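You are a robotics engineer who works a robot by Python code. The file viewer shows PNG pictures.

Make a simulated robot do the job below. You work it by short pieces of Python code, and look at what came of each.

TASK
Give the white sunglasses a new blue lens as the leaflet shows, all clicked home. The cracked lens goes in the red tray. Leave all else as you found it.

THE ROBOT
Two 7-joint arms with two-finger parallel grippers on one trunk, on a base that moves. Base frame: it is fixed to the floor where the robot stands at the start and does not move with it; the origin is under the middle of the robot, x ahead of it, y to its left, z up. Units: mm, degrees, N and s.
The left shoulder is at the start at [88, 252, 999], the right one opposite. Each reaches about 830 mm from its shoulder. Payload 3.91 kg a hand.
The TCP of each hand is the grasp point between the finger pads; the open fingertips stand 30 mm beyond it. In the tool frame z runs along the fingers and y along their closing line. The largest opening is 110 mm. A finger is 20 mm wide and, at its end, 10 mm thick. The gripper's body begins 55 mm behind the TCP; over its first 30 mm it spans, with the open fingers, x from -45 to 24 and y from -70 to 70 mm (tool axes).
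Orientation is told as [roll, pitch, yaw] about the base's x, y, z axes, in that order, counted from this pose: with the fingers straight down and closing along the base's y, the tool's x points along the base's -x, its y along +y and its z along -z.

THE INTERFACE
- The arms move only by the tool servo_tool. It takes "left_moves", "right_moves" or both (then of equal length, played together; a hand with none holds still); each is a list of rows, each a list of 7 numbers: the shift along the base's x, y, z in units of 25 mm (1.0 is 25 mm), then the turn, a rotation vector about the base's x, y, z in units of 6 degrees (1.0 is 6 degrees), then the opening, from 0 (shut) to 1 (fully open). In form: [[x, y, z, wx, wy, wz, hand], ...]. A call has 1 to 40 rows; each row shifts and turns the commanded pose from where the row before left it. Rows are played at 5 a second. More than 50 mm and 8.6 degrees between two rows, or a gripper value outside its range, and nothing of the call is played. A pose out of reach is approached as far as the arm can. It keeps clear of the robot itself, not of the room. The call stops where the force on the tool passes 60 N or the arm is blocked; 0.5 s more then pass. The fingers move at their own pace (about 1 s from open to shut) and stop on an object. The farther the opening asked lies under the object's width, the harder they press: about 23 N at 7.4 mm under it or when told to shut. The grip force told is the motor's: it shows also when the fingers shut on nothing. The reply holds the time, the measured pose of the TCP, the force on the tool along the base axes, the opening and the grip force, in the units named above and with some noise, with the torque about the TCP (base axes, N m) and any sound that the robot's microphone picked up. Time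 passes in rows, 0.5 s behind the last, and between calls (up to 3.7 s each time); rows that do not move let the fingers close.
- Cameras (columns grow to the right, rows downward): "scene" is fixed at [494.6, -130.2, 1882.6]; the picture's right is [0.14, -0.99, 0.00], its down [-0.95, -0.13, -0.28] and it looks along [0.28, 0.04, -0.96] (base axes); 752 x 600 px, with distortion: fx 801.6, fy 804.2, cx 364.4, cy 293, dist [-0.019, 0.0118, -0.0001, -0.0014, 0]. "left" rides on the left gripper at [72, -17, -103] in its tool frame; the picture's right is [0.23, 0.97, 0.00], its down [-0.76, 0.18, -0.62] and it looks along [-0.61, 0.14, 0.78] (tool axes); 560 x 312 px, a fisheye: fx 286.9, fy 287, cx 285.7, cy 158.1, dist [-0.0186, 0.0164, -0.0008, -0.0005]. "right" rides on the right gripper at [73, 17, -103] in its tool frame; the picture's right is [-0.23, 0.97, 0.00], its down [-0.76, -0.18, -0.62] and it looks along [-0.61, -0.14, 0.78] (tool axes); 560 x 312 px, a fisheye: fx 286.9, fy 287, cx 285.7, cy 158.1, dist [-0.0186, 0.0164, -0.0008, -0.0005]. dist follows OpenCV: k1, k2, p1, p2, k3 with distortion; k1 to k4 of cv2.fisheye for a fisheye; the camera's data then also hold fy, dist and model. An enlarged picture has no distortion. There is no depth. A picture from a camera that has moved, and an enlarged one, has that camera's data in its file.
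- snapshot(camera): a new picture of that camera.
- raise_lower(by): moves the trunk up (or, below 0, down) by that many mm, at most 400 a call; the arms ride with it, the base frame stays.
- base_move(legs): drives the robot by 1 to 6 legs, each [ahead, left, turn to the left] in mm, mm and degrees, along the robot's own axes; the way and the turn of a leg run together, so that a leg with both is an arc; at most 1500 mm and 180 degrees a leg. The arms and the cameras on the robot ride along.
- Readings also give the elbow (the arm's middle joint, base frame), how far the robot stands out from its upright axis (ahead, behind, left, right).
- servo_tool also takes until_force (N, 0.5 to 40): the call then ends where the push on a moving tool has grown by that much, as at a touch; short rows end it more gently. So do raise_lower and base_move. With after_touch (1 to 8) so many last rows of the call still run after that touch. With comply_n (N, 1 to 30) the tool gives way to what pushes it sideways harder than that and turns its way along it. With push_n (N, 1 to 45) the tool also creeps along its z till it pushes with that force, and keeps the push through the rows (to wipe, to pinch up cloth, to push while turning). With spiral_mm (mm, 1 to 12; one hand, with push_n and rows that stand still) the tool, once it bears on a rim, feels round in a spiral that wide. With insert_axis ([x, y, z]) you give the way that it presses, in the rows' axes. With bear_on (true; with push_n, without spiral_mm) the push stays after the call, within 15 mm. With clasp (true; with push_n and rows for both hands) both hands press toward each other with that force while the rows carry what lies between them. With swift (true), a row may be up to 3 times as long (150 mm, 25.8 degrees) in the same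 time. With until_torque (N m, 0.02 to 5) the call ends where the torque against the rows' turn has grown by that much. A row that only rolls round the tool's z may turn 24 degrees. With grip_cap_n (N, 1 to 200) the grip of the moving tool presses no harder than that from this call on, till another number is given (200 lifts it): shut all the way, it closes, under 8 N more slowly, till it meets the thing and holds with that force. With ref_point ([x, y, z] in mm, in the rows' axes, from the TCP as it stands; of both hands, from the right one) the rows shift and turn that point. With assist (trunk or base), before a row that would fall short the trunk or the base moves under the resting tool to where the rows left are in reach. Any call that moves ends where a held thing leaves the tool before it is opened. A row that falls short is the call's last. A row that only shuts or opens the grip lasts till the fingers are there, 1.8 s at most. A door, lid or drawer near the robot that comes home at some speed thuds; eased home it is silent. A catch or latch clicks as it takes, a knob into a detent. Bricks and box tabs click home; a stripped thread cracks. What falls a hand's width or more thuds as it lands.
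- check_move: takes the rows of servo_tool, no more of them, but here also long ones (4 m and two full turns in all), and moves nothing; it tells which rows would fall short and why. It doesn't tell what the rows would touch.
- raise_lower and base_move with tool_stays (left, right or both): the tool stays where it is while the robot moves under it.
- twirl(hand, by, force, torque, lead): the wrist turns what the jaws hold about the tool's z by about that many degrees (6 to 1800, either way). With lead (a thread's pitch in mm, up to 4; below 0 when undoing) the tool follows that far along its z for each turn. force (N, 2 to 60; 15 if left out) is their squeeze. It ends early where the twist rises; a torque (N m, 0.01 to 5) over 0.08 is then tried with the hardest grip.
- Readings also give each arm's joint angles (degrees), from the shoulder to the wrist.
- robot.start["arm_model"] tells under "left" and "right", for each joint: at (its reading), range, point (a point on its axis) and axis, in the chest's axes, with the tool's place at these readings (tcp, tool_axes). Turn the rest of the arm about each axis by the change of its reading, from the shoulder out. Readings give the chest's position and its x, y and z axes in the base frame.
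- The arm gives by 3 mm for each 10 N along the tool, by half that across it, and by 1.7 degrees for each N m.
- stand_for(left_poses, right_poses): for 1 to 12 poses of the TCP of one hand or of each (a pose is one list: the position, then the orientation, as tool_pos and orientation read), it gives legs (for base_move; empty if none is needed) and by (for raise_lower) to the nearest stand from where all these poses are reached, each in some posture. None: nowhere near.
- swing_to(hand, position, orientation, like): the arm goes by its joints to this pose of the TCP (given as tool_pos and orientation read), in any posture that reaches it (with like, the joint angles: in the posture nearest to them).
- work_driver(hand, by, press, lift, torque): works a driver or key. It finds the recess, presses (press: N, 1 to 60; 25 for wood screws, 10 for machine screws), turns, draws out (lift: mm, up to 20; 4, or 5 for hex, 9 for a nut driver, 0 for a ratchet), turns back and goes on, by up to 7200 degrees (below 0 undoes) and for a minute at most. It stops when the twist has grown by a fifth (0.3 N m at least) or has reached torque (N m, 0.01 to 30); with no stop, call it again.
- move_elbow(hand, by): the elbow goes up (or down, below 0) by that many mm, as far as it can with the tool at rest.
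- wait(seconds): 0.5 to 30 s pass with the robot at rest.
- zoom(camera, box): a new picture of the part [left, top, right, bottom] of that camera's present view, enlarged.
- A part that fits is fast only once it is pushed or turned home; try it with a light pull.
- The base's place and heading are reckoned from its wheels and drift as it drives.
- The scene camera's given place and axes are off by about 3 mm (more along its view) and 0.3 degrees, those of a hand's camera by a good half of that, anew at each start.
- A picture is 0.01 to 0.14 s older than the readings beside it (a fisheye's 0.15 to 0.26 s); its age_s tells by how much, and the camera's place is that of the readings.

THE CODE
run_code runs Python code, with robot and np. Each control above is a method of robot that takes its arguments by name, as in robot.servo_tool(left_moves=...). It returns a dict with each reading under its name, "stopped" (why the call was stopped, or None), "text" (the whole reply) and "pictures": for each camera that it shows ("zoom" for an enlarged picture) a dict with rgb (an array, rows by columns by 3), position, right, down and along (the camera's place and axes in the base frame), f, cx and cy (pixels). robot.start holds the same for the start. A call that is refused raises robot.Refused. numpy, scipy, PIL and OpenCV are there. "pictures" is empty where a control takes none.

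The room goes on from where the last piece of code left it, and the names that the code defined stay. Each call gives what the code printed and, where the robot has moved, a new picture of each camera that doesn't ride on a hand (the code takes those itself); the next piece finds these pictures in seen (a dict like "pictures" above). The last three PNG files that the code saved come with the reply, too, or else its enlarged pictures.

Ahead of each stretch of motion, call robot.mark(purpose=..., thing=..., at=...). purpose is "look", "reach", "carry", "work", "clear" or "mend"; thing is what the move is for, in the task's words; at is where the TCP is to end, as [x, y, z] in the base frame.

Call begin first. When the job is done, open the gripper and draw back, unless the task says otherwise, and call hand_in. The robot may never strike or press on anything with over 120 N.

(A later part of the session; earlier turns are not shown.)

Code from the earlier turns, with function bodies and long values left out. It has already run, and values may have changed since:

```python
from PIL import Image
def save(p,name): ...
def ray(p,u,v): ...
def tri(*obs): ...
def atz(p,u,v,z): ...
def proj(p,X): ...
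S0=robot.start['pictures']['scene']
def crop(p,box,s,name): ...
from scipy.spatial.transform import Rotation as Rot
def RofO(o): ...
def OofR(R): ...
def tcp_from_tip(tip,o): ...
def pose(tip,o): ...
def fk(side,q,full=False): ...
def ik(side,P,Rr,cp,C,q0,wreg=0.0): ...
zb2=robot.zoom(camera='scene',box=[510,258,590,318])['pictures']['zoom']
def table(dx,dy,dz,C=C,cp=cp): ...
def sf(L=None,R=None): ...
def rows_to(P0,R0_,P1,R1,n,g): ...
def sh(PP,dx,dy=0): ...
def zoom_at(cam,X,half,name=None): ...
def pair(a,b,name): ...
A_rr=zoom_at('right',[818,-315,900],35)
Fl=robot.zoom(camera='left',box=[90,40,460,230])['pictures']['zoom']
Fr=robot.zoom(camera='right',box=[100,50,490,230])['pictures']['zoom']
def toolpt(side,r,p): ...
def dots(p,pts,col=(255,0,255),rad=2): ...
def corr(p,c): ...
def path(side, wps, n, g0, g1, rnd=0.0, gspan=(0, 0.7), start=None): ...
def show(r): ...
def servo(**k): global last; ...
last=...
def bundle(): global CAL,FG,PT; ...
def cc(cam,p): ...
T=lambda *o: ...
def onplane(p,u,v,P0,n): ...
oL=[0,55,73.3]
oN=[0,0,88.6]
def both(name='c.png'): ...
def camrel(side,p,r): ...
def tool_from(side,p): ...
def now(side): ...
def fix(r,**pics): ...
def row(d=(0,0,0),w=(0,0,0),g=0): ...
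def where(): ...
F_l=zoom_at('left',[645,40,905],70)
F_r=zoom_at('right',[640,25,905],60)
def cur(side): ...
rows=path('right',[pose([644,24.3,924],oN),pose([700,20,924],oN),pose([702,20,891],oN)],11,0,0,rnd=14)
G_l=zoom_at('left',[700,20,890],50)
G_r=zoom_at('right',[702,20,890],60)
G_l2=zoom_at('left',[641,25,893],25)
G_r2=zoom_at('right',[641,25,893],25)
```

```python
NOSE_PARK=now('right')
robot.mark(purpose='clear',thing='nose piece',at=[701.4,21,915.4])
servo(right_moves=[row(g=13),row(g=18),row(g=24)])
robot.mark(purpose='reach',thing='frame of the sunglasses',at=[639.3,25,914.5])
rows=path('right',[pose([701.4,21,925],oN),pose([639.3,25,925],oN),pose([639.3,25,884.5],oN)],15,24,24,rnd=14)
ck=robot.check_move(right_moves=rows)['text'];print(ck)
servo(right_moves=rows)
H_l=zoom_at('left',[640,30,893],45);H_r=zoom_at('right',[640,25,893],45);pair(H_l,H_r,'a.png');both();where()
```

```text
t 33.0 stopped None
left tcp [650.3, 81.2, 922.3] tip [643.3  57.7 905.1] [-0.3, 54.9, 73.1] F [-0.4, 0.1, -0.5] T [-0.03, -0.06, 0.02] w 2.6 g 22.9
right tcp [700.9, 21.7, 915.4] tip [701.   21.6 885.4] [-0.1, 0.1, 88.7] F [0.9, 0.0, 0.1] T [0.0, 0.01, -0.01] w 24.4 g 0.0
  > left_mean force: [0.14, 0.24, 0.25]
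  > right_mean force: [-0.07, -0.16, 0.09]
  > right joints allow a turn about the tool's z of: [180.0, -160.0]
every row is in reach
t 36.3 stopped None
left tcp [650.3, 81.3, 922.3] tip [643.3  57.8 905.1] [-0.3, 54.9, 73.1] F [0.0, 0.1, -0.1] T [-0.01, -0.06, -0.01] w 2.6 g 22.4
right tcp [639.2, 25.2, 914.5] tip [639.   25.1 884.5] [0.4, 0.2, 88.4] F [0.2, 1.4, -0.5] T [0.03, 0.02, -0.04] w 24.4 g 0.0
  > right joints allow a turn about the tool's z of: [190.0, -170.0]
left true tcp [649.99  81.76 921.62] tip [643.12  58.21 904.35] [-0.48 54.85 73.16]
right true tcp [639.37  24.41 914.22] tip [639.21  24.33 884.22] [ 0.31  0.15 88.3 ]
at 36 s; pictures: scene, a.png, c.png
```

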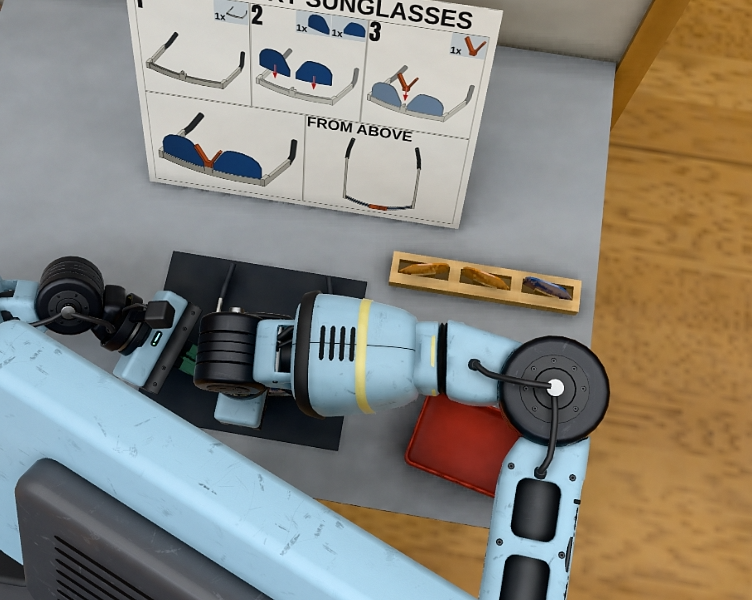

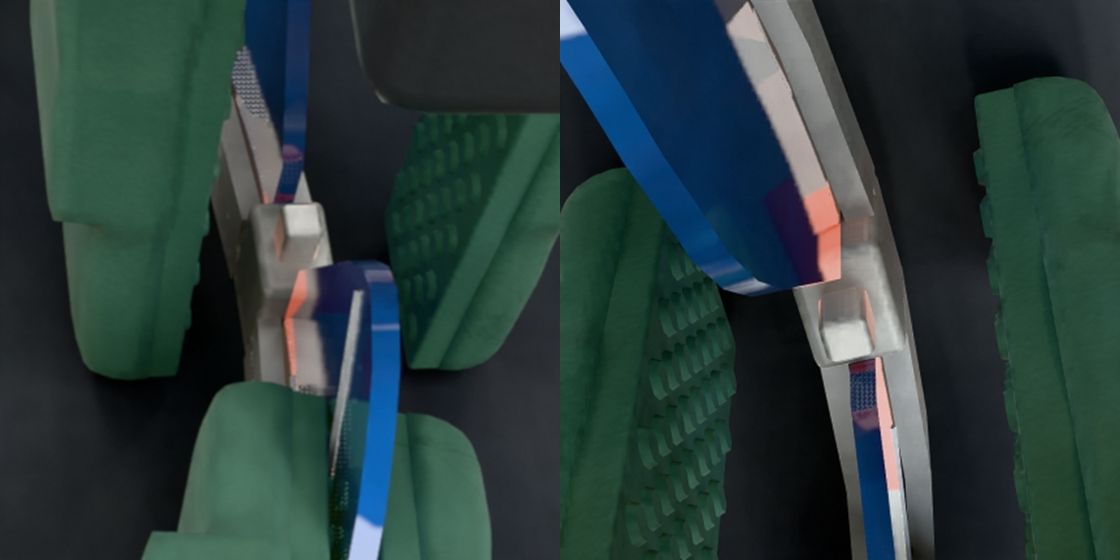

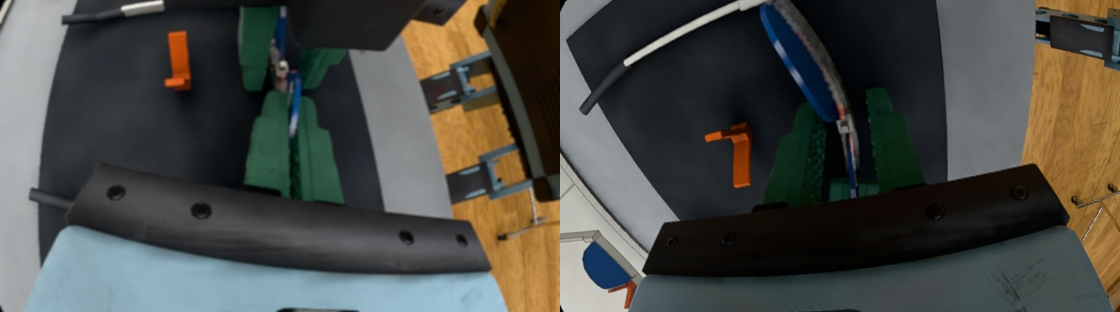

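```python
servo(right_moves=[row(g=14),row(g=0),row(),row(),row()])
OLD_HOME=now('left')
I_l=zoom_at('left',[640,30,893],35);I_r=zoom_at('right',[640,25,893],35)
if 6<last['right_gripper_width']<10:
    robot.mark(purpose='work',thing='cracked lens',at=[650,81.8,934])
    servo(right_moves=[row((0,0,-0.5))]*3+[row()]*7,left_moves=[row()]+[row((0,0,1.6))]*8+[row()],until_force=24)
J_l=zoom_at('left',[640,30,893],45);J_r=zoom_at('right',[640,25,893],45);pair(J_l,J_r,'a.png');both();where()
```

```text
t 37.9 stopped None
left tcp [649.9, 81.2, 922.3] tip [642.8  57.7 905. ] [-0.2, 54.9, 72.9] F [-1.3, 0.4, 0.0] T [0.07, 0.01, -0.18] w 2.6 g 23.1
right tcp [639.3, 25.2, 914.5] tip [639.1  25.1 884.5] [0.3, 0.2, 88.6] F [0.9, -0.8, -0.1] T [0.0, -0.08, 0.15] w 7.8 g 22.9
  > left_mean force: [-0.68, 0.18, 0.47]
  > right_mean force: [0.64, -0.13, 0.23]
  > right joints allow a turn about the tool's z of: [190.0, -170.0]
t 40.1 stopped None
left tcp [651.0, 80.6, 933.9] tip [644.1  57.1 916.7] [-0.3, 54.9, 73.2] F [0.6, 0.2, -0.1] T [-0.02, 0.01, 0.01] w 2.6 g 23.2
right tcp [639.1, 25.4, 914.4] tip [639.1  25.4 884.4] [0.0, 0.0, 88.5] F [1.7, 0.6, 4.4] T [-0.05, -0.08, 0.05] w 7.9 g 22.7
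  > left joints allow a turn about the tool's z of: [120.0, -290.0]
  > right joints allow a turn about the tool's z of: [190.0, -170.0]
  > heard: pop
left true tcp [651.3   81.37 934.58] tip [644.43  57.79 917.35] [-0.53 54.94 73.1 ]
right true tcp [639.43  23.5  914.42] tip [639.48  23.46 884.42] [-0.09  0.08 88.59]
at 40 s; pictures: scene, a.png, c.png
```

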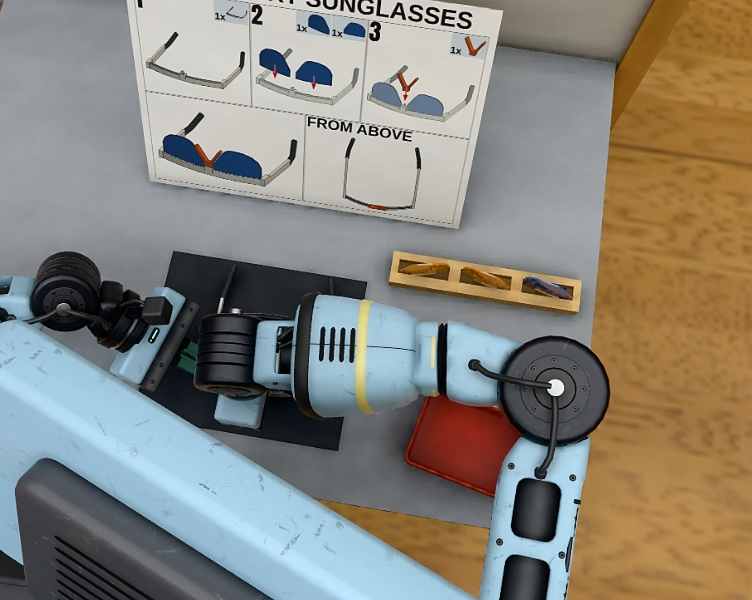

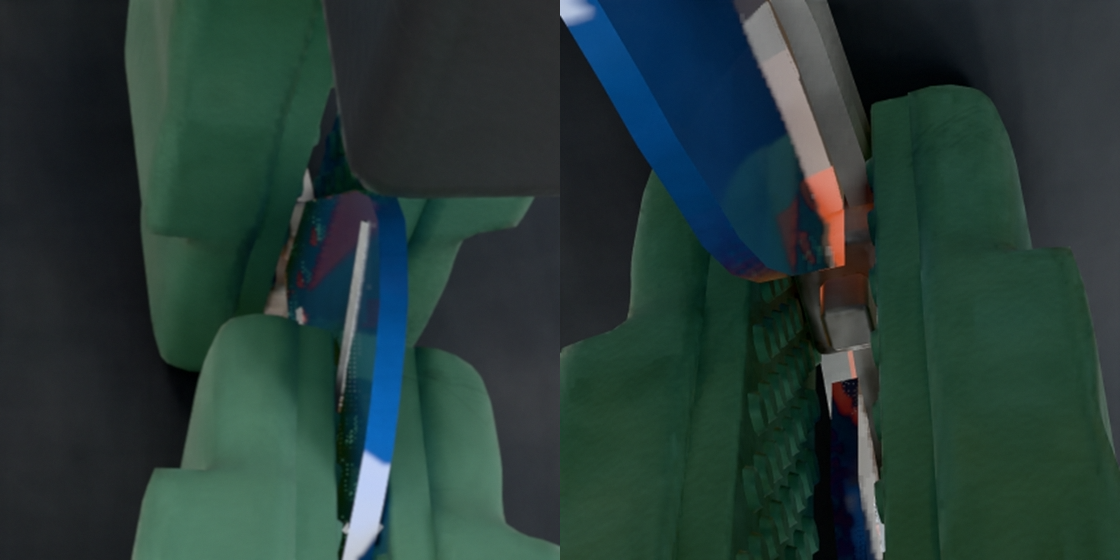

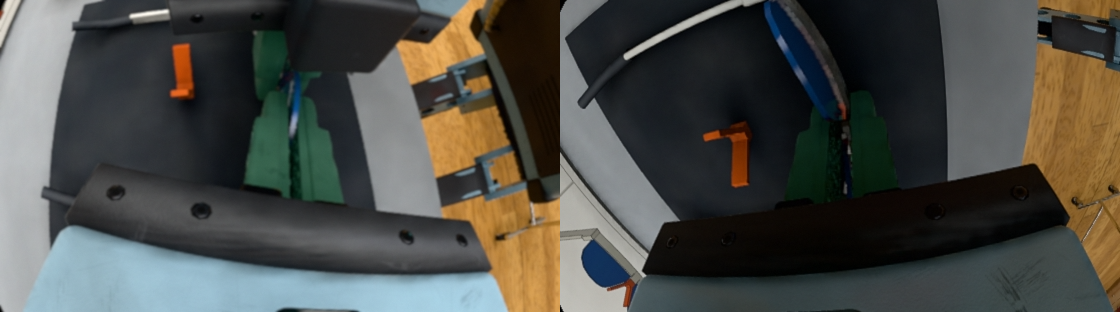

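```python
print('tray FL rim',T(('left',Fl,128,83),('right',Fr,476,173),('scene',S0,434,385)))
tr=np.array([atz(cc('scene',S0),u,v,900) for u,v in [(433,384),(531,421),(506,500),(404,461)]]);print(tr,tr.mean(0))
print('spare top inner',T(('scene',zb2,468,295),('right',A_rr,243,354)),'outer',T(('scene',zb2,143,206),('right',A_rr,386,337)))
for z in (918,923): print([atz(cc('scene',zb2),u,v,z) for u,v in [(186,201),(250,212),(385,260),(468,295)]])
print('pocket',[atz(cc('scene',zb2),u,v,897.7) for u,v in [(120,210),(600,286),(587,416),(105,339)]])
print('nose end',T(('scene',zb2,577,392),('right',A_rr,112,283)))
def rotO(o,axis,deg): return list(OofR(Rot.from_rotvec(np.radians(deg)*np.array(axis,float)).as_matrix()@RofO(o)))
oT=rotO([0,38,76],[0,1,0],-22);print(oT)
Rh=OLD_HOME[1];Ph=OLD_HOME[0]
lensP=[Rh.T@(np.array(p)-Ph) for p in ([639.5,31.5,887],[655,93,887],[655,93,910],[645,60,926])]
RT=RofO(oT)
print('lens rel tip',[(RT@(p-[0,0,30])).round(1) for p in lensP])
print('body',[(RT@(np.array(p)-[0,0,30])).round(1) for p in ([-45,60,-55],[-45,-60,-55],[-10,28,30],[-10,12,30])])
oS=[0,0,76]
Lr=path('left',[pose([646,70,990],oL),pose([620,-225,975],oT),pose([620,-238,918],oT)],30,0,0,rnd=35)
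Rr_=path('right',[pose([639.4,23,975],oN),pose([818,-318,990],oS),pose([818,-318,960],oS)],26,24,24,rnd=30)+[row(g=24)]*4
print(robot.check_move(left_moves=Lr,right_moves=Rr_)['text'])
pl=cur('left')[0]+np.cumsum(np.array(Lr)[:,:3],0)*25;pr=cur('right')[0]+np.cumsum(np.array(Rr_)[:,:3],0)*25
print(np.c_[pl,pr,pl-pr].round())
```

```text
tray FL rim (array([ 672.7, -185.1,  909.2]), [3.1, 1.4, 3.3])
[[ 676.67 -187.35  900.  ]
 [ 648.26 -311.63  900.  ]
 [ 550.77 -290.15  900.  ]
 [ 578.94 -163.8   900.  ]] [ 613.66 -238.24  900.  ]
spare top inner (array([ 812.6, -327.2,  930.5]), [0.4, 0.4]) outer (array([ 827.5, -289. ,  912.1]), [2.8, 2.8])
[array([ 824.95, -291.54,  918.  ]), array([ 824.61, -300.22,  918.  ]), array([ 820.41, -318.76,  918.  ]), array([ 817.07, -330.18,  918.  ])]
[array([ 823.26, -290.71,  923.  ]), array([ 822.93, -299.34,  923.  ]), array([ 818.75, -317.79,  923.  ]), array([ 815.42, -329.15,  923.  ])]
pocket [array([ 829.22, -286.04,  897.7 ]), array([ 827.58, -352.22,  897.7 ]), array([ 808.79, -351.75,  897.7 ]), array([ 810.47, -285.62,  897.7 ])]
nose end (array([ 812.1, -350.1,  896.7]), [0.4, 0.4])
[np.float64(-24.805978286825326), np.float64(29.961468393386927), np.float64(61.95097506862944)]
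lens rel tip [array([  9.6, -19.9, -22.8]), array([13.6, 39.6, -1.3]), array([ 3.8, 33.1, 18.6]), array([-6.5, -3.5, 20. ])]
body [array([-49. ,  99.7,  22.6]), array([59. , 70.7, 66.2]), array([-21.1,  14.4, -15.2]), array([-6.7, 10.5, -9.4])]
every row is in reach
[[ 651.   82.  936.  639.   23.  916.   12.   58.   19.]
 [ 651.   82.  940.  639.   23.  922.   12.   59.   17.]
 [ 652.   83.  946.  639.   23.  932.   12.   60.   14.]
 [ 652.   85.  955.  639.   23.  946.   12.   61.    9.]
 [ 652.   87.  966.  639.   23.  964.   13.   63.    2.]
 [ 652.   89.  980.  640.   22.  985.   12.   66.   -5.]
 [ 652.   87.  992.  645.   13. 1001.    7.   74.   -9.]
 [ 651.   79. 1002.  655.   -6. 1006.   -3.   85.   -4.]
 [ 650.   65. 1006.  667.  -29. 1007.  -17.   94.   -1.]
 [ 647.   47. 1006.  679.  -52. 1008.  -31.   98.   -2.]
 [ 645.   27. 1005.  691.  -75. 1009.  -46.  102.   -4.]
 [ 642.    8. 1005.  703.  -98. 1010.  -60.  106.   -6.]
 [ 640.  -11. 1004.  715. -121. 1011.  -75.  110.   -7.]
 [ 638.  -30. 1004.  727. -144. 1012.  -89.  114.   -9.]
 [ 635.  -49. 1003.  739. -167. 1013. -104.  117.  -10.]
 [ 633.  -68. 1003.  751. -189. 1014. -118.  121.  -12.]
 [ 630.  -88. 1002.  763. -212. 1015. -132.  125.  -13.]
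 [ 628. -107. 1001.  775. -235. 1016. -147.  129.  -15.]
 [ 625. -126. 1001.  787. -258. 1017. -161.  132.  -16.]
 [ 623. -145. 1000.  799. -281. 1018. -176.  136.  -18.]
 [ 621. -164. 1000.  808. -300. 1018. -188.  136.  -18.]
 [ 618. -183.  998.  814. -310. 1013. -196.  128.  -15.]
 [ 617. -197.  992.  817. -316. 1005. -200.  118.  -13.]
 [ 616. -207.  983.  818. -318.  997. -202.  111.  -14.]
 [ 615. -212.  972.  818. -318.  992. -203.  105.  -20.]
 [ 615. -215.  962.  818. -318.  990. -203.  103.  -28.]
 [ 615. -218.  953.  818. -318.  990. -203.  100.  -37.]
 [ 615. -219.  947.  818. -318.  990. -203.   99.  -43.]
 [ 615. -220.  943.  818. -318.  990. -203.   98.  -47.]
 [ 615. -220.  942.  818. -318.  990. -203.   98.  -48.]]
at 40 s; pictures: scene
```

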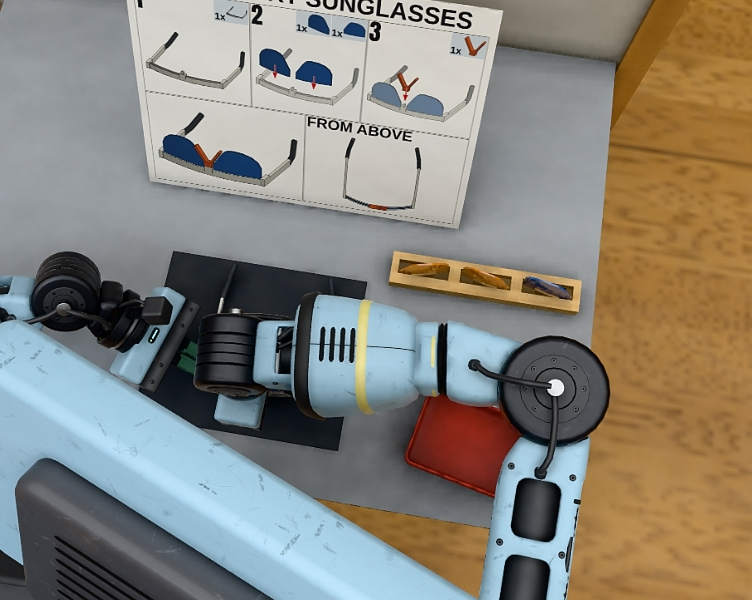

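```python
robot.mark(purpose='clear',thing='frame of the sunglasses',at=[639.4,23.5,915])
servo(right_moves=[row((0,0,1.2),g=0),row(g=14),row(g=24)],left_moves=[row((0,0,1)),row((0.3,1.5,2)),row((0.5,3,2))])
robot.mark(purpose='carry',thing='cracked lens',at=pose([620,-246,915],oT)[:3])
Lr=path('left',[pose([647,76,990],oL),pose([620,-230,975],oT),pose([620,-246,915],oT)],30,0,0,rnd=35)
Rr_=path('right',[pose([639.4,23,975],oN),pose([817,-316,990],oS),pose([817,-316,960],oS)],26,24,24,rnd=30)+[row(g=24)]*4
ck=robot.check_move(left_moves=Lr,right_moves=Rr_)['text'];print(ck)
if ck.startswith('every'): servo(left_moves=Lr,right_moves=Rr_)
both();where()
K_s=zoom_at('scene',[650,25,890],63,'b.png')
K_l=zoom_at('left',[620,-246,890],130);K_r=zoom_at('right',[818,-318,905],55);pair(K_l,K_r,'a.png')
```

```text
t 41.2 stopped None
left tcp [650.7, 84.6, 938.0] tip [643.8  61.1 920.8] [-0.3, 54.9, 73.2] F [0.1, -0.1, 0.5] T [0.04, 0.0, -0.04] w 2.6 g 23.0
right tcp [638.1, 24.5, 915.5] tip [638.   24.4 885.5] [0.1, 0.1, 88.5] F [0.3, 0.0, -0.3] T [0.0, 0.0, 0.06] w 24.5 g 0.1
  > left joints allow a turn about the tool's z of: [120.0, -280.0]
  > right joints allow a turn about the tool's z of: [190.0, -170.0]
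every row is in reach
t 47.5 stopped None
left tcp [617.5, -231.1, 940.0] tip [ 622.2 -249.   916.4] [-24.7, 29.9, 62.1] F [0.2, -0.2, 0.1] T [-0.01, -0.03, -0.01] w 2.6 g 23.2
right tcp [817.0, -316.6, 990.4] tip [ 816.9 -316.4  960.4] [0.3, -0.4, 76.2] F [-0.7, -0.5, 0.6] T [0.0, 0.01, 0.0] w 24.5 g 0.0
  > left joints allow a turn about the tool's z of: [60.0, -200.0]
  > right joints allow a turn about the tool's z of: [210.0, -130.0]
left true tcp [ 616.49 -229.01  939.99] tip [ 621.15 -246.94  916.4 ] [-24.68  30.05  62.01]
right true tcp [ 817.97 -317.22  990.06] tip [ 817.88 -316.97  960.06] [ 0.27 -0.43 76.15]
at 47 s; pictures: scene, c.png, b.png, a.png
```

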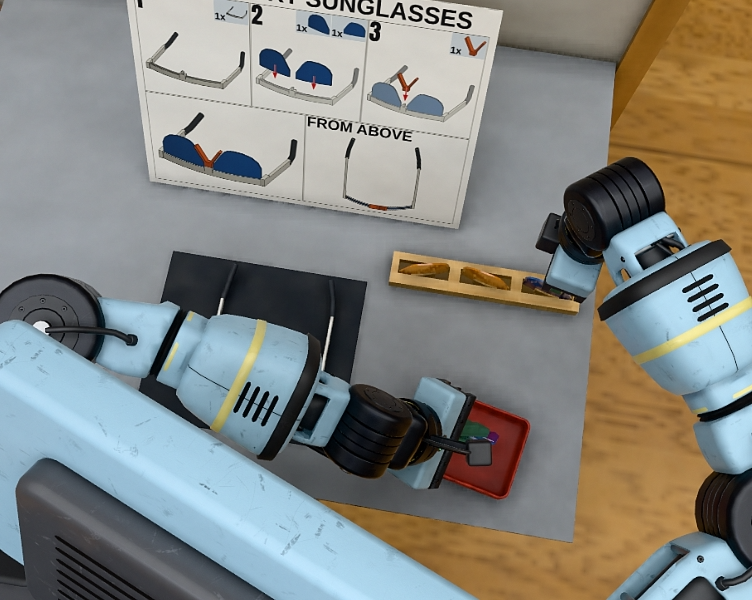

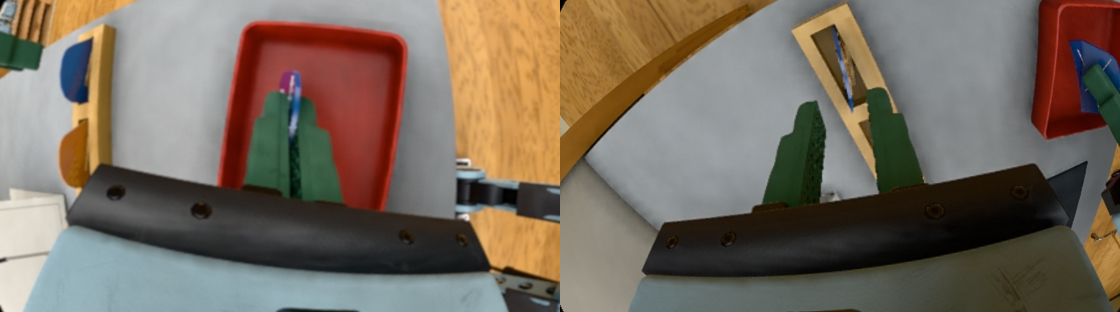

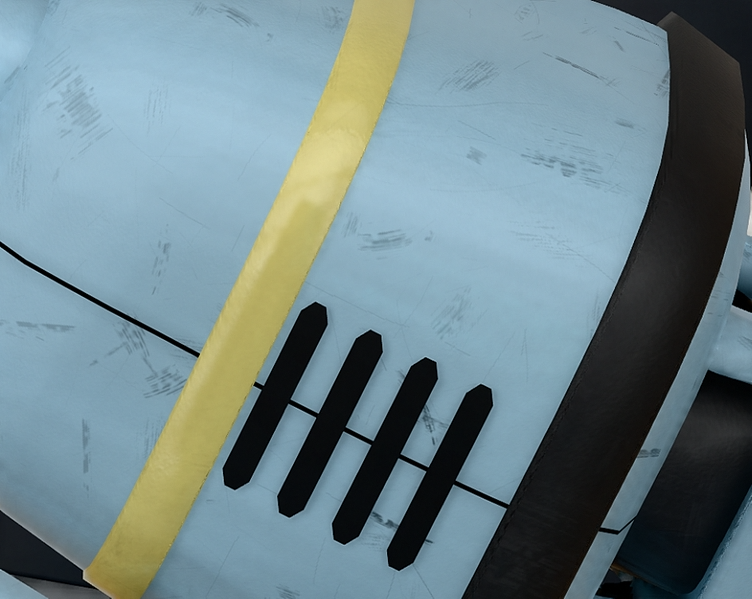

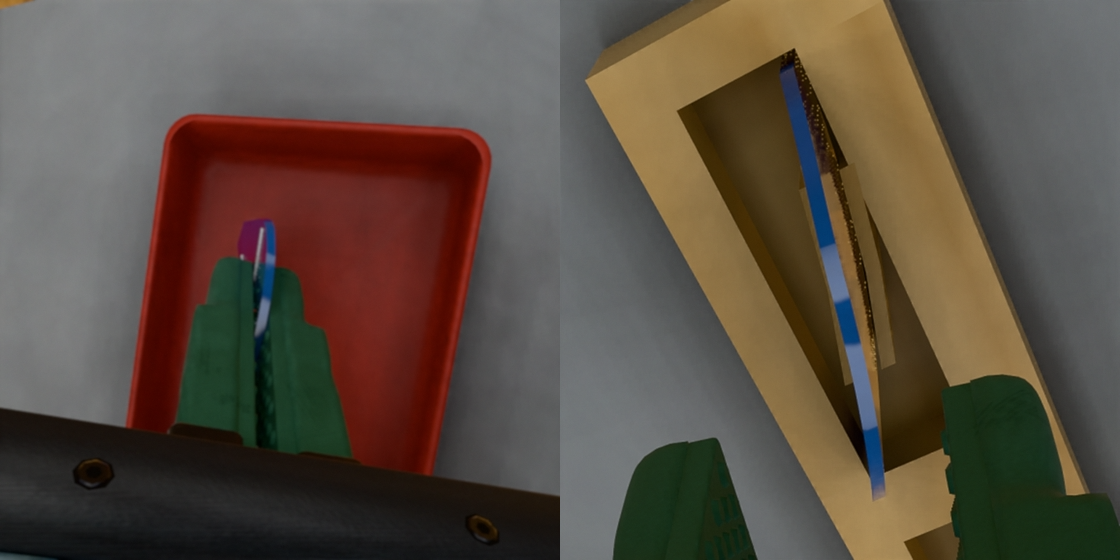

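```python
K_l2=zoom_at('left',[818,-320,905],42);K_r2=zoom_at('right',[626,-237,918],45);pair(K_l2,K_r2,'a.png')
K_r3=zoom_at('right',[814,-340,903],25);K_r4=zoom_at('right',[824,-298,915],25);pair(K_r3,K_r4,'b.png')
KL=now('left');KR=now('right')
print(T(('right',K_r,585-560,80),('scene',zb2,672,230)),PT['rackFR'])
```

```text
(array([ 836.5, -360.9,  900. ]), [0.2, 0.2]) [ 836.84 -361.35  898.25]
at 47 s; pictures: a.png, b.png
```

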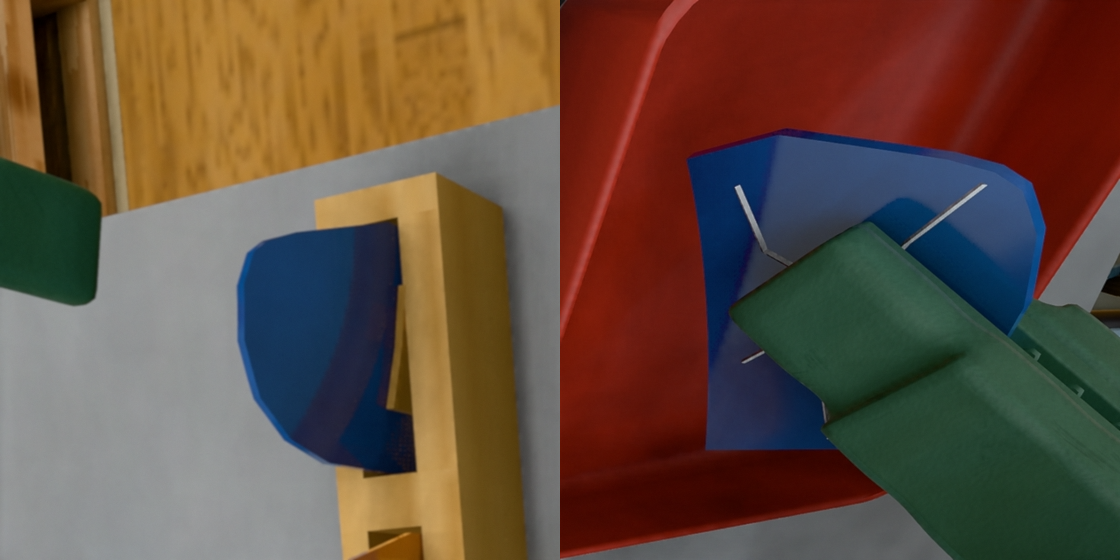

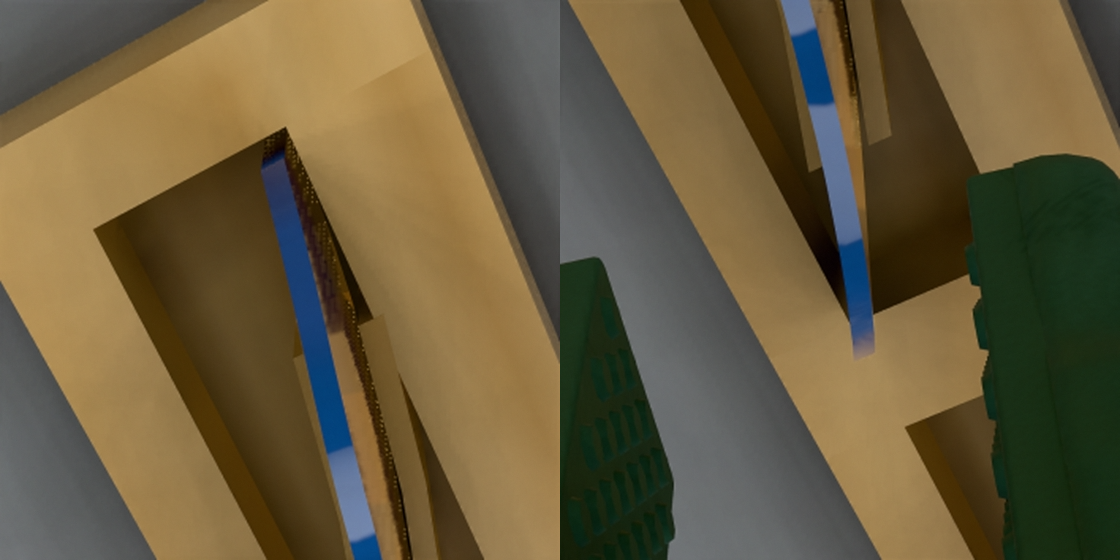

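```python
RAD=163.
def Gm(P,yaw):
    M=np.eye(4);M[:3,:3]=Rot.from_euler('z',yaw,degrees=True).as_matrix();M[:3,3]=P;return M
def Tm(PR):
    M=np.eye(4);M[:3,:3]=PR[1];M[:3,3]=PR[0];return M
def ap(M,p): return M[:3,:3]@np.array(p,float)+M[:3,3]
def oncyl(p,u,v,M,off=0):
    o,d=ray(p,u,v);Mi=np.linalg.inv(M);o=ap(Mi,o);d=Mi[:3,:3]@d
    oc=o[:2]-[RAD,0];a=d[:2]@d[:2];b=2*oc@d[:2];c=oc@oc-(RAD-off)**2
    ts=np.roots([a,b,c]).real;Xs=[o+t*d for t in ts];return min(Xs,key=lambda X:np.linalg.norm(X-[5,37,25]))
Gold=Gm([639.3,25.6,880.8],-1.4)
Mold=Tm(KL)@np.linalg.inv(Tm(OLD_HOME))@Gold
for uv in [(129,160),(218,136),(415,163),(460,185),(477,240),(468,295),(146,449),(262,451),(147,300)]: print(uv,oncyl(cc('right',K_r2),*uv,Mold,1.2))
Gs=Gm([811,-356,877],-1.4)
for uv in [(397,223),(268,240),(250,255),(243,290),(245,340),(256,395),(291,442),(330,462),(413,471)]: print('spare',uv,oncyl(cc('left',K_l2),*uv,Gs,-1.2))
print('nose corner',T(('right',K_r3,273,166),('left',K_l2,394,222),('scene',zb2,577,392)),T(('right',K_r3,273,166),('scene',zb2,577,392)))
print('pocket NR',T(('right',K_r3,286,126),('left',K_l2,398,217),('scene',zb2,587,416)),T(('right',K_r3,286,126),('scene',zb2,587,416)))
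print('pocket FR',T(('right',K_r3,93,229),('scene',zb2,600,286)))
print('rack NR',T(('left',K_l2,436,172),('scene',zb2,644,521)),'FR',T(('left',K_l2,314,200),('right',K_r,25,80),('scene',zb2,672,230)),'bot',T(('left',K_l2,502,207),('scene',zb2,611,555)))
print('outer shoulder',T(('right',K_r4,305,357),('scene',zb2,186,201)),T(('left',K_l2,288,441),('scene',zb2,186,201)))
print('inner shoulder',T(('right',K_r3,340,450),('scene',zb2,468,295)),T(('left',K_l2,247,254),('scene',zb2,468,295)))
```

```text
(129, 160) [ 1.28  5.05 10.73]
(218, 136) [ 1.27  4.91 24.15]
(415, 163) [ 2.2  17.94 47.25]
(460, 185) [ 2.85 23.07 51.86]
(477, 240) [ 4.51 32.58 53.66]
(468, 295) [ 6.61 41.47 53.03]
(146, 449) [15.46 66.42 10.65]
(262, 451) [15.7  66.95 29.29]
(147, 300) [ 5.04 35.05 10.53]
spare (397, 223) [-0.94  9.2  19.56]
spare (268, 240) [ 0.83 25.72 47.  ]
spare (250, 255) [ 1.63 30.37 50.14]
spare (243, 290) [ 3.32 38.26 50.93]
spare (245, 340) [ 6.17 48.65 49.59]
spare (256, 395) [10.06 59.75 46.01]
spare (291, 442) [13.77 68.51 37.45]
spare (330, 462) [15.2  71.52 28.38]
spare (413, 471) [14.57 70.22  8.44]
nose corner (array([ 812. , -348.8,  896.3]), [0.8, 1.2, 1.7]) (array([ 810.7, -349.3,  901.8]), [0.0, 0.0])
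pocket NR (array([ 809.5, -350.4,  896.3]), [0.6, 2.0, 1.7]) (array([ 808.3, -351.2,  899.8]), [0.2, 0.2])
pocket FR (array([ 827.1, -351.7,  899.9]), [0.3, 0.3])
rack NR (array([ 796.6, -359.5,  895.4]), [1.7, 1.7]) FR (array([ 838.1, -360.2,  896.2]), [2.0, 0.4, 1.7]) bot (array([ 796.4, -359.4,  877.6]), [1.8, 1.8])
outer shoulder (array([ 824.9, -291.5,  918.4]), [0.1, 0.1]) (array([ 826.2, -290. ,  915.1]), [2.0, 2.0])
inner shoulder (array([ 815.1, -330.2,  919.5]), [1.4, 1.4]) (array([ 814.5, -327.3,  926.8]), [1.1, 1.1])
at 47 s; pictures: none, as the robot has not moved
```

```python
robot.mark(purpose='carry',thing='cracked lens',at=[616.5,-229,928])
servo(left_moves=[row((0,0,-2.5))]*3+[row((0,0,-1.4))]*7,until_force=2.0)
where();a=zoom_at('right',[626,-237,905],60,'a.png')
```

```text
t 49.6 stopped stopped in row 8 (left hand): the force on the tool changed by as much as was asked; the commanded pose now lies on the row's line, as far along as the tool got
left tcp [616.4, -230.6, 930.6] tip [ 621.1 -248.5  907. ] [-24.7, 29.9, 62.1] F [0.1, -0.2, 0.5] T [0.01, -0.01, 0.0] w 2.6 g 23.0
right tcp [816.9, -316.6, 990.4] tip [ 816.8 -316.4  960.4] [0.3, -0.4, 76.2] F [-0.7, 0.3, -0.4] T [0.01, -0.01, 0.03] w 24.5 g 0.1
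  > left joints allow a turn about the tool's z of: [50.0, -200.0]
  > stopped in row 8 (left hand): the force on the tool changed by as much as was asked; the commanded pose now lies on the row's line, as far along as the tool got
left true tcp [ 616.25 -227.68  928.21] tip [ 620.92 -245.63  904.62] [-24.73  30.06  61.97]
right true tcp [ 817.86 -317.21  990.07] tip [ 817.78 -316.96  960.07] [ 0.27 -0.43 76.16]
at 50 s; pictures: scene, a.png
```

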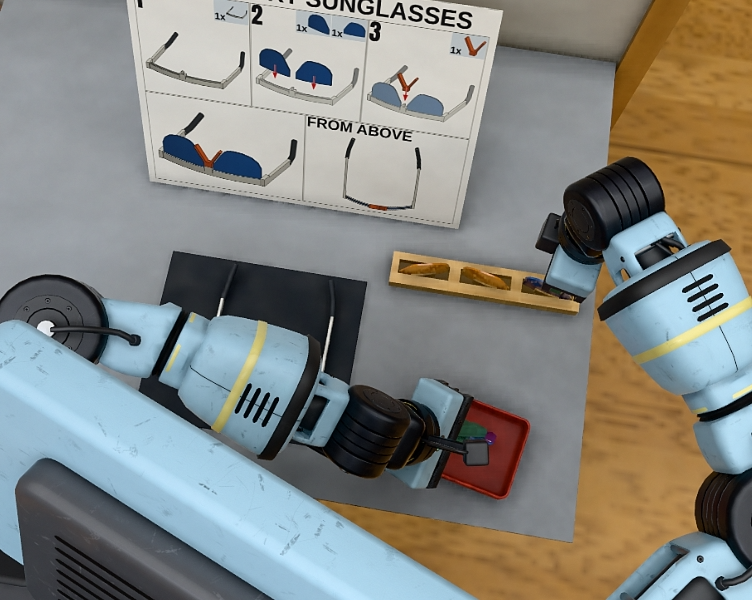

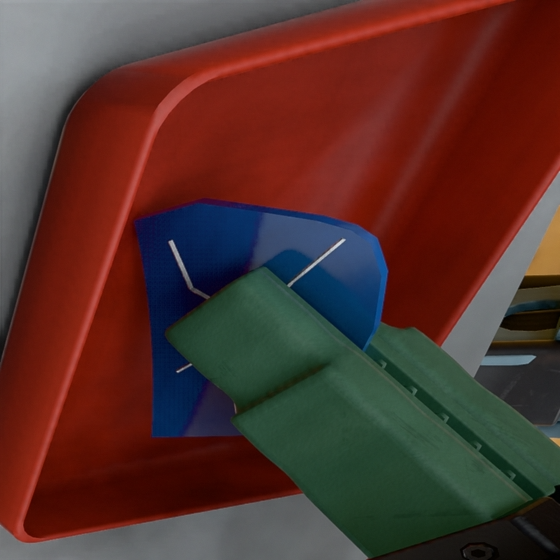

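```python
robot.mark(purpose='clear',thing='cracked lens',at=[616,-228,928])
servo(left_moves=[row(g=12),row(g=22),row(g=34)])
oP=[0,50,60];oS=[0,0,75.8]
gs=pose([815.6,-318.7,905.5],oS)
robot.mark(purpose='reach',thing='new blue lens',at=gs[:3])
Lr=path('left',[pose([606,-232,935],oT),pose([610,-195,985],oT),pose([690,85,975],oP),pose([694,92,925],oP)],30,34,0,rnd=25,gspan=(0.45,1))
Rr_=path('right',[pose([815.6,-318.7,945],oS),gs],14,24,24,rnd=8)+[row(g=24)]*16
ck=robot.check_move(left_moves=Lr,right_moves=Rr_)['text'];print(ck)
if ck.startswith('every'): servo(left_moves=Lr,right_moves=Rr_)
both();where()
M_s=zoom_at('scene',[665,45,890],66,'b.png')
M_l=zoom_at('left',[660,65,890],65);M_r=zoom_at('right',[816,-319,905],90);pair(M_l,M_r,'a.png')
```

```text
t 50.7 stopped None
left tcp [616.4, -230.6, 930.5] tip [ 621.1 -248.5  906.9] [-24.7, 29.9, 62.1] F [-0.1, -0.4, 0.4] T [0.03, 0.01, -0.01] w 34.0 g 0.0
right tcp [817.0, -316.6, 990.4] tip [ 816.9 -316.4  960.4] [0.3, -0.4, 76.2] F [0.2, -0.5, -0.2] T [0.0, 0.0, 0.0] w 24.5 g 0.1
  > left_mean force: [-0.14, -0.07, 0.36]
  > right_mean force: [-0.13, -0.06, 0.03]
  > left joints allow a turn about the tool's z of: [50.0, -200.0]
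every row is in reach
t 57.0 stopped None
left tcp [705.1, 110.2, 943.8] tip [693.8  90.3 924.4] [-0.3, 49.7, 60.0] F [0.4, 0.1, -1.6] T [0.01, 0.0, 0.02] w 0.0 g 18.2
right tcp [814.1, -317.5, 936.6] tip [ 813.9 -317.5  906.6] [0.3, 0.0, 75.6] F [-0.3, -0.2, -0.3] T [0.0, 0.0, 0.04] w 24.5 g 0.1
  > left joints allow a turn about the tool's z of: [100.0, -280.0]
  > right joints allow a turn about the tool's z of: [210.0, -130.0]
left true tcp [706.51 111.36 943.78] tip [695.19  91.49 924.37] [-0.35 49.67 59.88]
right true tcp [ 815.09 -318.13  935.61] tip [ 815.05 -318.11  905.61] [ 0.09 -0.03 75.74]
at 57 s; pictures: scene, c.png, b.png, a.png
```

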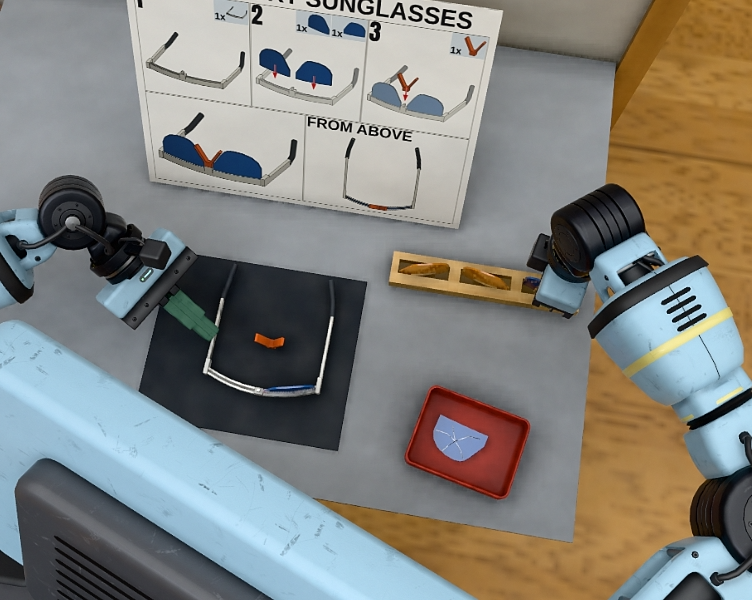

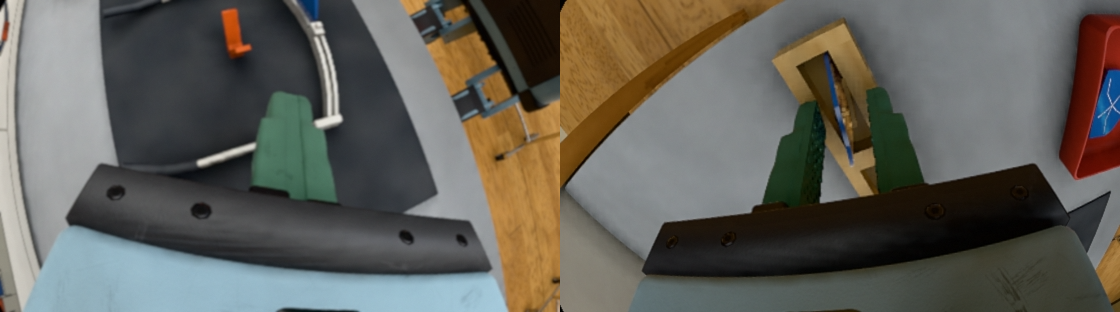

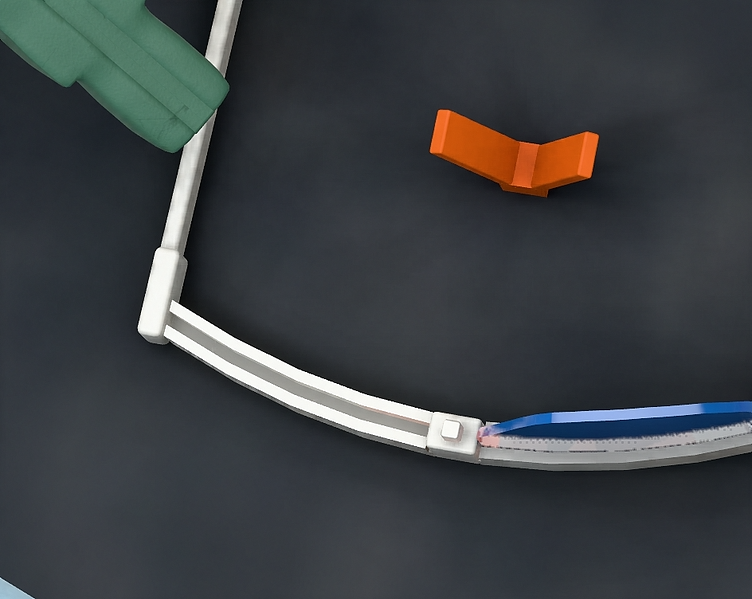

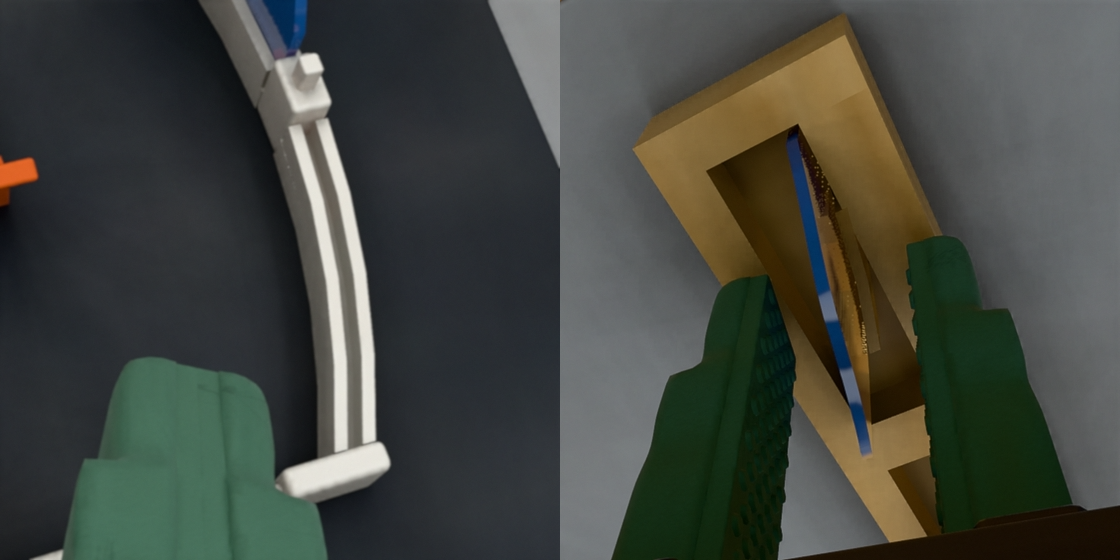

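```python
MR=now('right');ML=now('left')
M_r2=zoom_at('right',[812,-345,900],25);M_r3=zoom_at('right',[823,-296,915],30);pair(M_r2,M_r3,'a.png')
print('pocket NR',T(('right',K_r3,286,126),('right',M_r,239,123)),T(('right',M_r,239,123),('scene',zb2,587,416)))
print('pocket FR',T(('right',K_r3,93,229),('right',M_r,146,170)))
print('outer shoulder',T(('right',K_r4,305,357),('right',M_r,308,454)))
print('pocket2 FR',T(('right',K_r4,345,427),('right',M_r,327,471)))
Ti=np.linalg.inv(Tm(MR))
for uv,z in (((233,140),901),((308,454),918),((266,300),929),((280,345),929)): X=atz(cc('right',M_r),*uv,z);print(X,ap(Ti,X))
for nm,uv,z in (('temple',(187,190),889),('temple',(228,10),889),('post',(451,429),900),('groove nose end',(428,428),891.4),('groove outer end',(168,317),891.4),('nose V',(526,165),888)): print(nm,atz(cc('scene',M_s),*uv,z))
print('post',T(('scene',M_s,451,429),('left',M_l,311,64)),'hinge',T(('scene',M_s,151,333),('left',M_l,385,455)))
print('left tip top edge',ap(Tm(ML),[10,0,30]),atz(cc('scene',M_s),203,124,ap(Tm(ML),[10,0,30])[2]),'low edge',ap(Tm(ML),[-10,0,30]))
```

```text
pocket NR (array([ 808.3, -350.8,  899.3]), [0.4, 0.4]) (array([ 807.7, -351. ,  901.2]), [0.0, 0.0])
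pocket FR (array([ 827.6, -351. ,  898. ]), [0.3, 0.3])
outer shoulder (array([ 825.7, -289.2,  914.6]), [0.3, 0.3])
pocket2 FR (array([ 828.7, -272.5,  901.5]), [0.3, 0.3])
[ 810.03 -348.91  901.  ] [31.09 -2.73 34.59]
[ 824.2  -291.68  918.  ] [-27.87  -2.34  17.62]
[ 811.96 -331.86  929.  ] [14.08 -0.35  6.6 ]
[ 813.89 -323.37  929.  ] [ 5.38 -0.13  6.61]
temple [685.12  95.68 889.  ]
temple [727.35  94.56 889.  ]
post [638.85  25.74 900.  ]
groove nose end [639.57  32.16 891.4 ]
groove outer end [655.82  93.73 891.4 ]
nose V [701.67  21.58 888.  ]
post (array([638.8,  26.3, 898.4]), [0.4, 0.4]) hinge (array([651.5,  97.6, 890.6]), [0.8, 0.8])
left tip top edge [691.95  85.89 931.99] [691.82  85.33 931.99] low edge [698.44  97.09 916.74]
at 57 s; pictures: a.png
```

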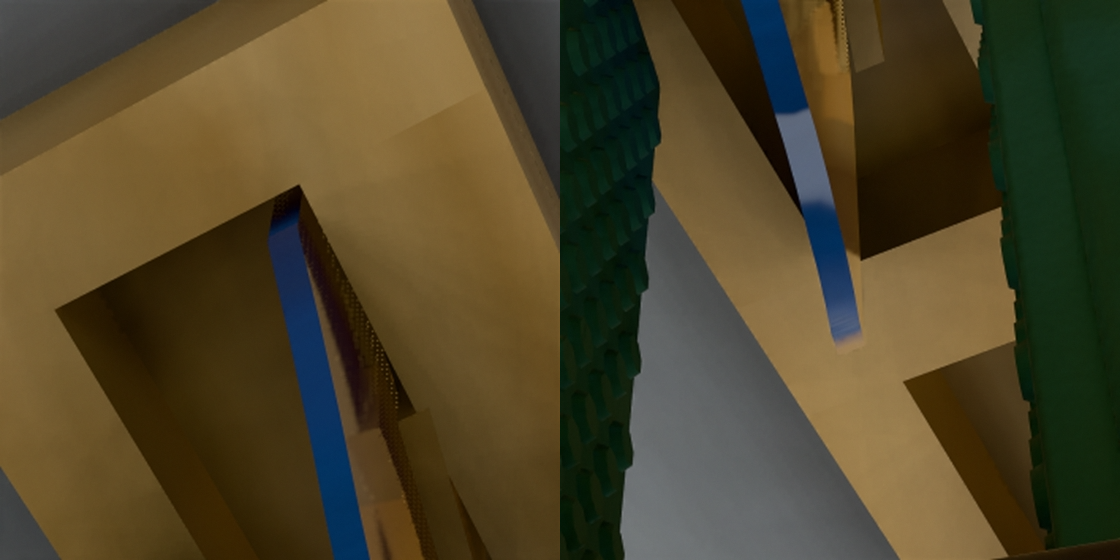

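```python
robot.mark(purpose='reach',thing='new blue lens',at=[815.2,-318.1,935.6])
Lr=path('left',[pose([695,90.8,903],oP)],7,0,0)
servo(left_moves=Lr,right_moves=[row((0.2,0,0),g=13),row(g=7),row(g=0)]+[row()]*4)
where();N_r=zoom_at('right',[816,-319,905],90);N_l=zoom_at('left',[680,80,890],80);pair(N_l,N_r,'a.png');NR=now('right')
```

```text
t 58.8 stopped None
left tcp [706.2, 110.0, 922.9] tip [694.6  90.1 903.7] [0.1, 50.2, 59.9] F [0.8, 0.5, 0.4] T [0.04, -0.01, -0.03] w 0.0 g 17.8
right tcp [816.5, -317.2, 935.1] tip [ 816.3 -317.2  905.1] [0.3, 0.0, 75.6] F [0.2, 0.4, 1.9] T [0.0, 0.0, 0.0] w 1.6 g 23.1
  > left joints allow a turn about the tool's z of: [100.0, -290.0]
  > right joints allow a turn about the tool's z of: [210.0, -130.0]
left true tcp [706.32 111.56 923.6 ] tip [694.71  91.63 904.42] [ 0.13 50.26 59.95]
right true tcp [ 817.77 -318.15  935.7 ] tip [ 817.74 -318.18  905.7 ] [ 0.04  0.07 75.7 ]
at 59 s; pictures: scene, a.png
```

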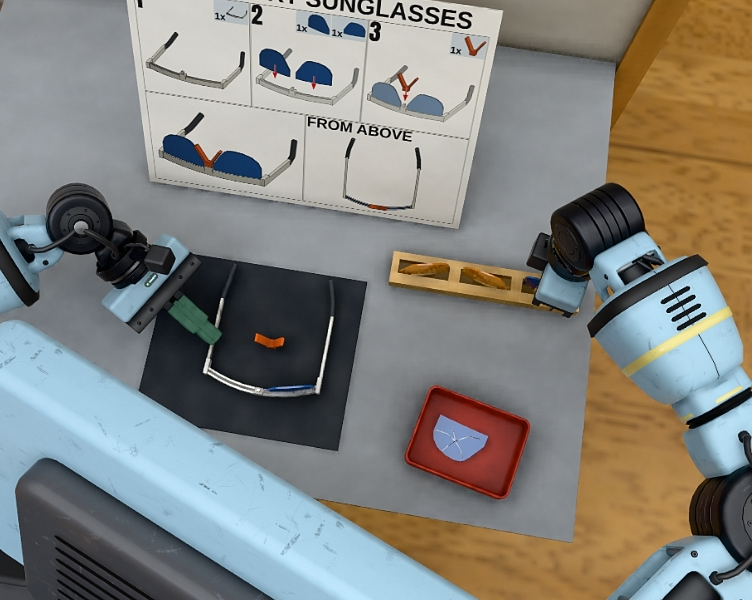

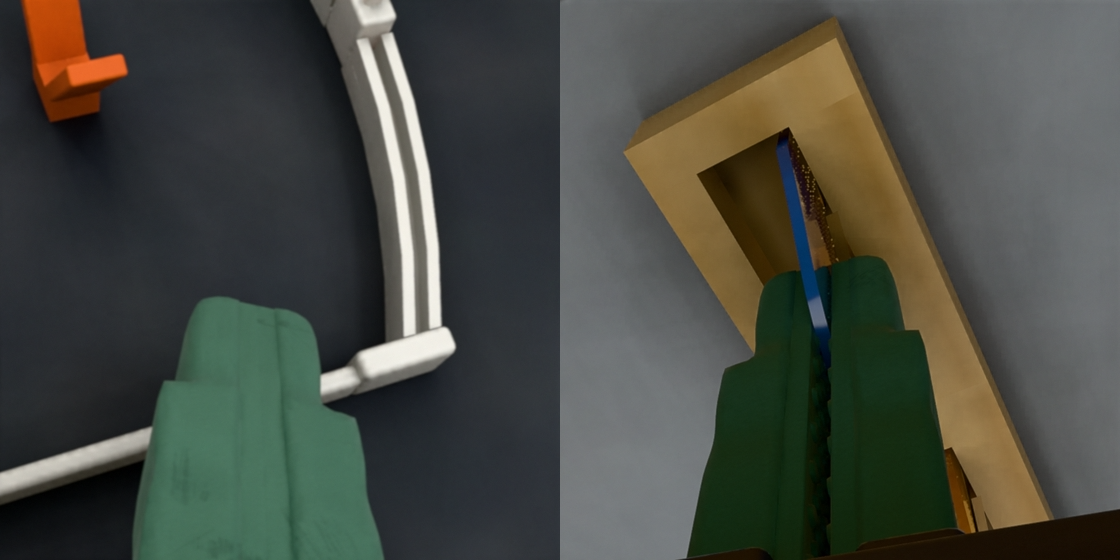

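```python
print('rack FR by right cam: before',atz(cc('right',M_r),73,148,900),'now',atz(cc('right',N_r),64,151,900))
print('in tool: before',ap(np.linalg.inv(Tm(MR)),atz(cc('right',M_r),239,123,900)),'now',ap(np.linalg.inv(Tm(NR)),atz(cc('right',N_r),229,127,900)))
z=robot.zoom(camera='scene',box=[380,230,590,330])['pictures']['zoom'];save(z,'a.png')
sc=robot.snapshot(camera='scene')['pictures']['scene']
d=np.dstack([S0['rgb'][...,0],sc['rgb'][...,0],sc['rgb'][...,0]])[230:330,370:600];Image.fromarray(d).resize((920,400),Image.BICUBIC).save('b.png')
```

```text
rack FR by right cam: before [ 836.12 -360.43  900.  ] now [ 837.83 -360.67  900.  ]
in tool: before [33.36 -1.07 35.59] now [33.6  -0.38 35.74]
at 59 s; pictures: a.png, b.png
```

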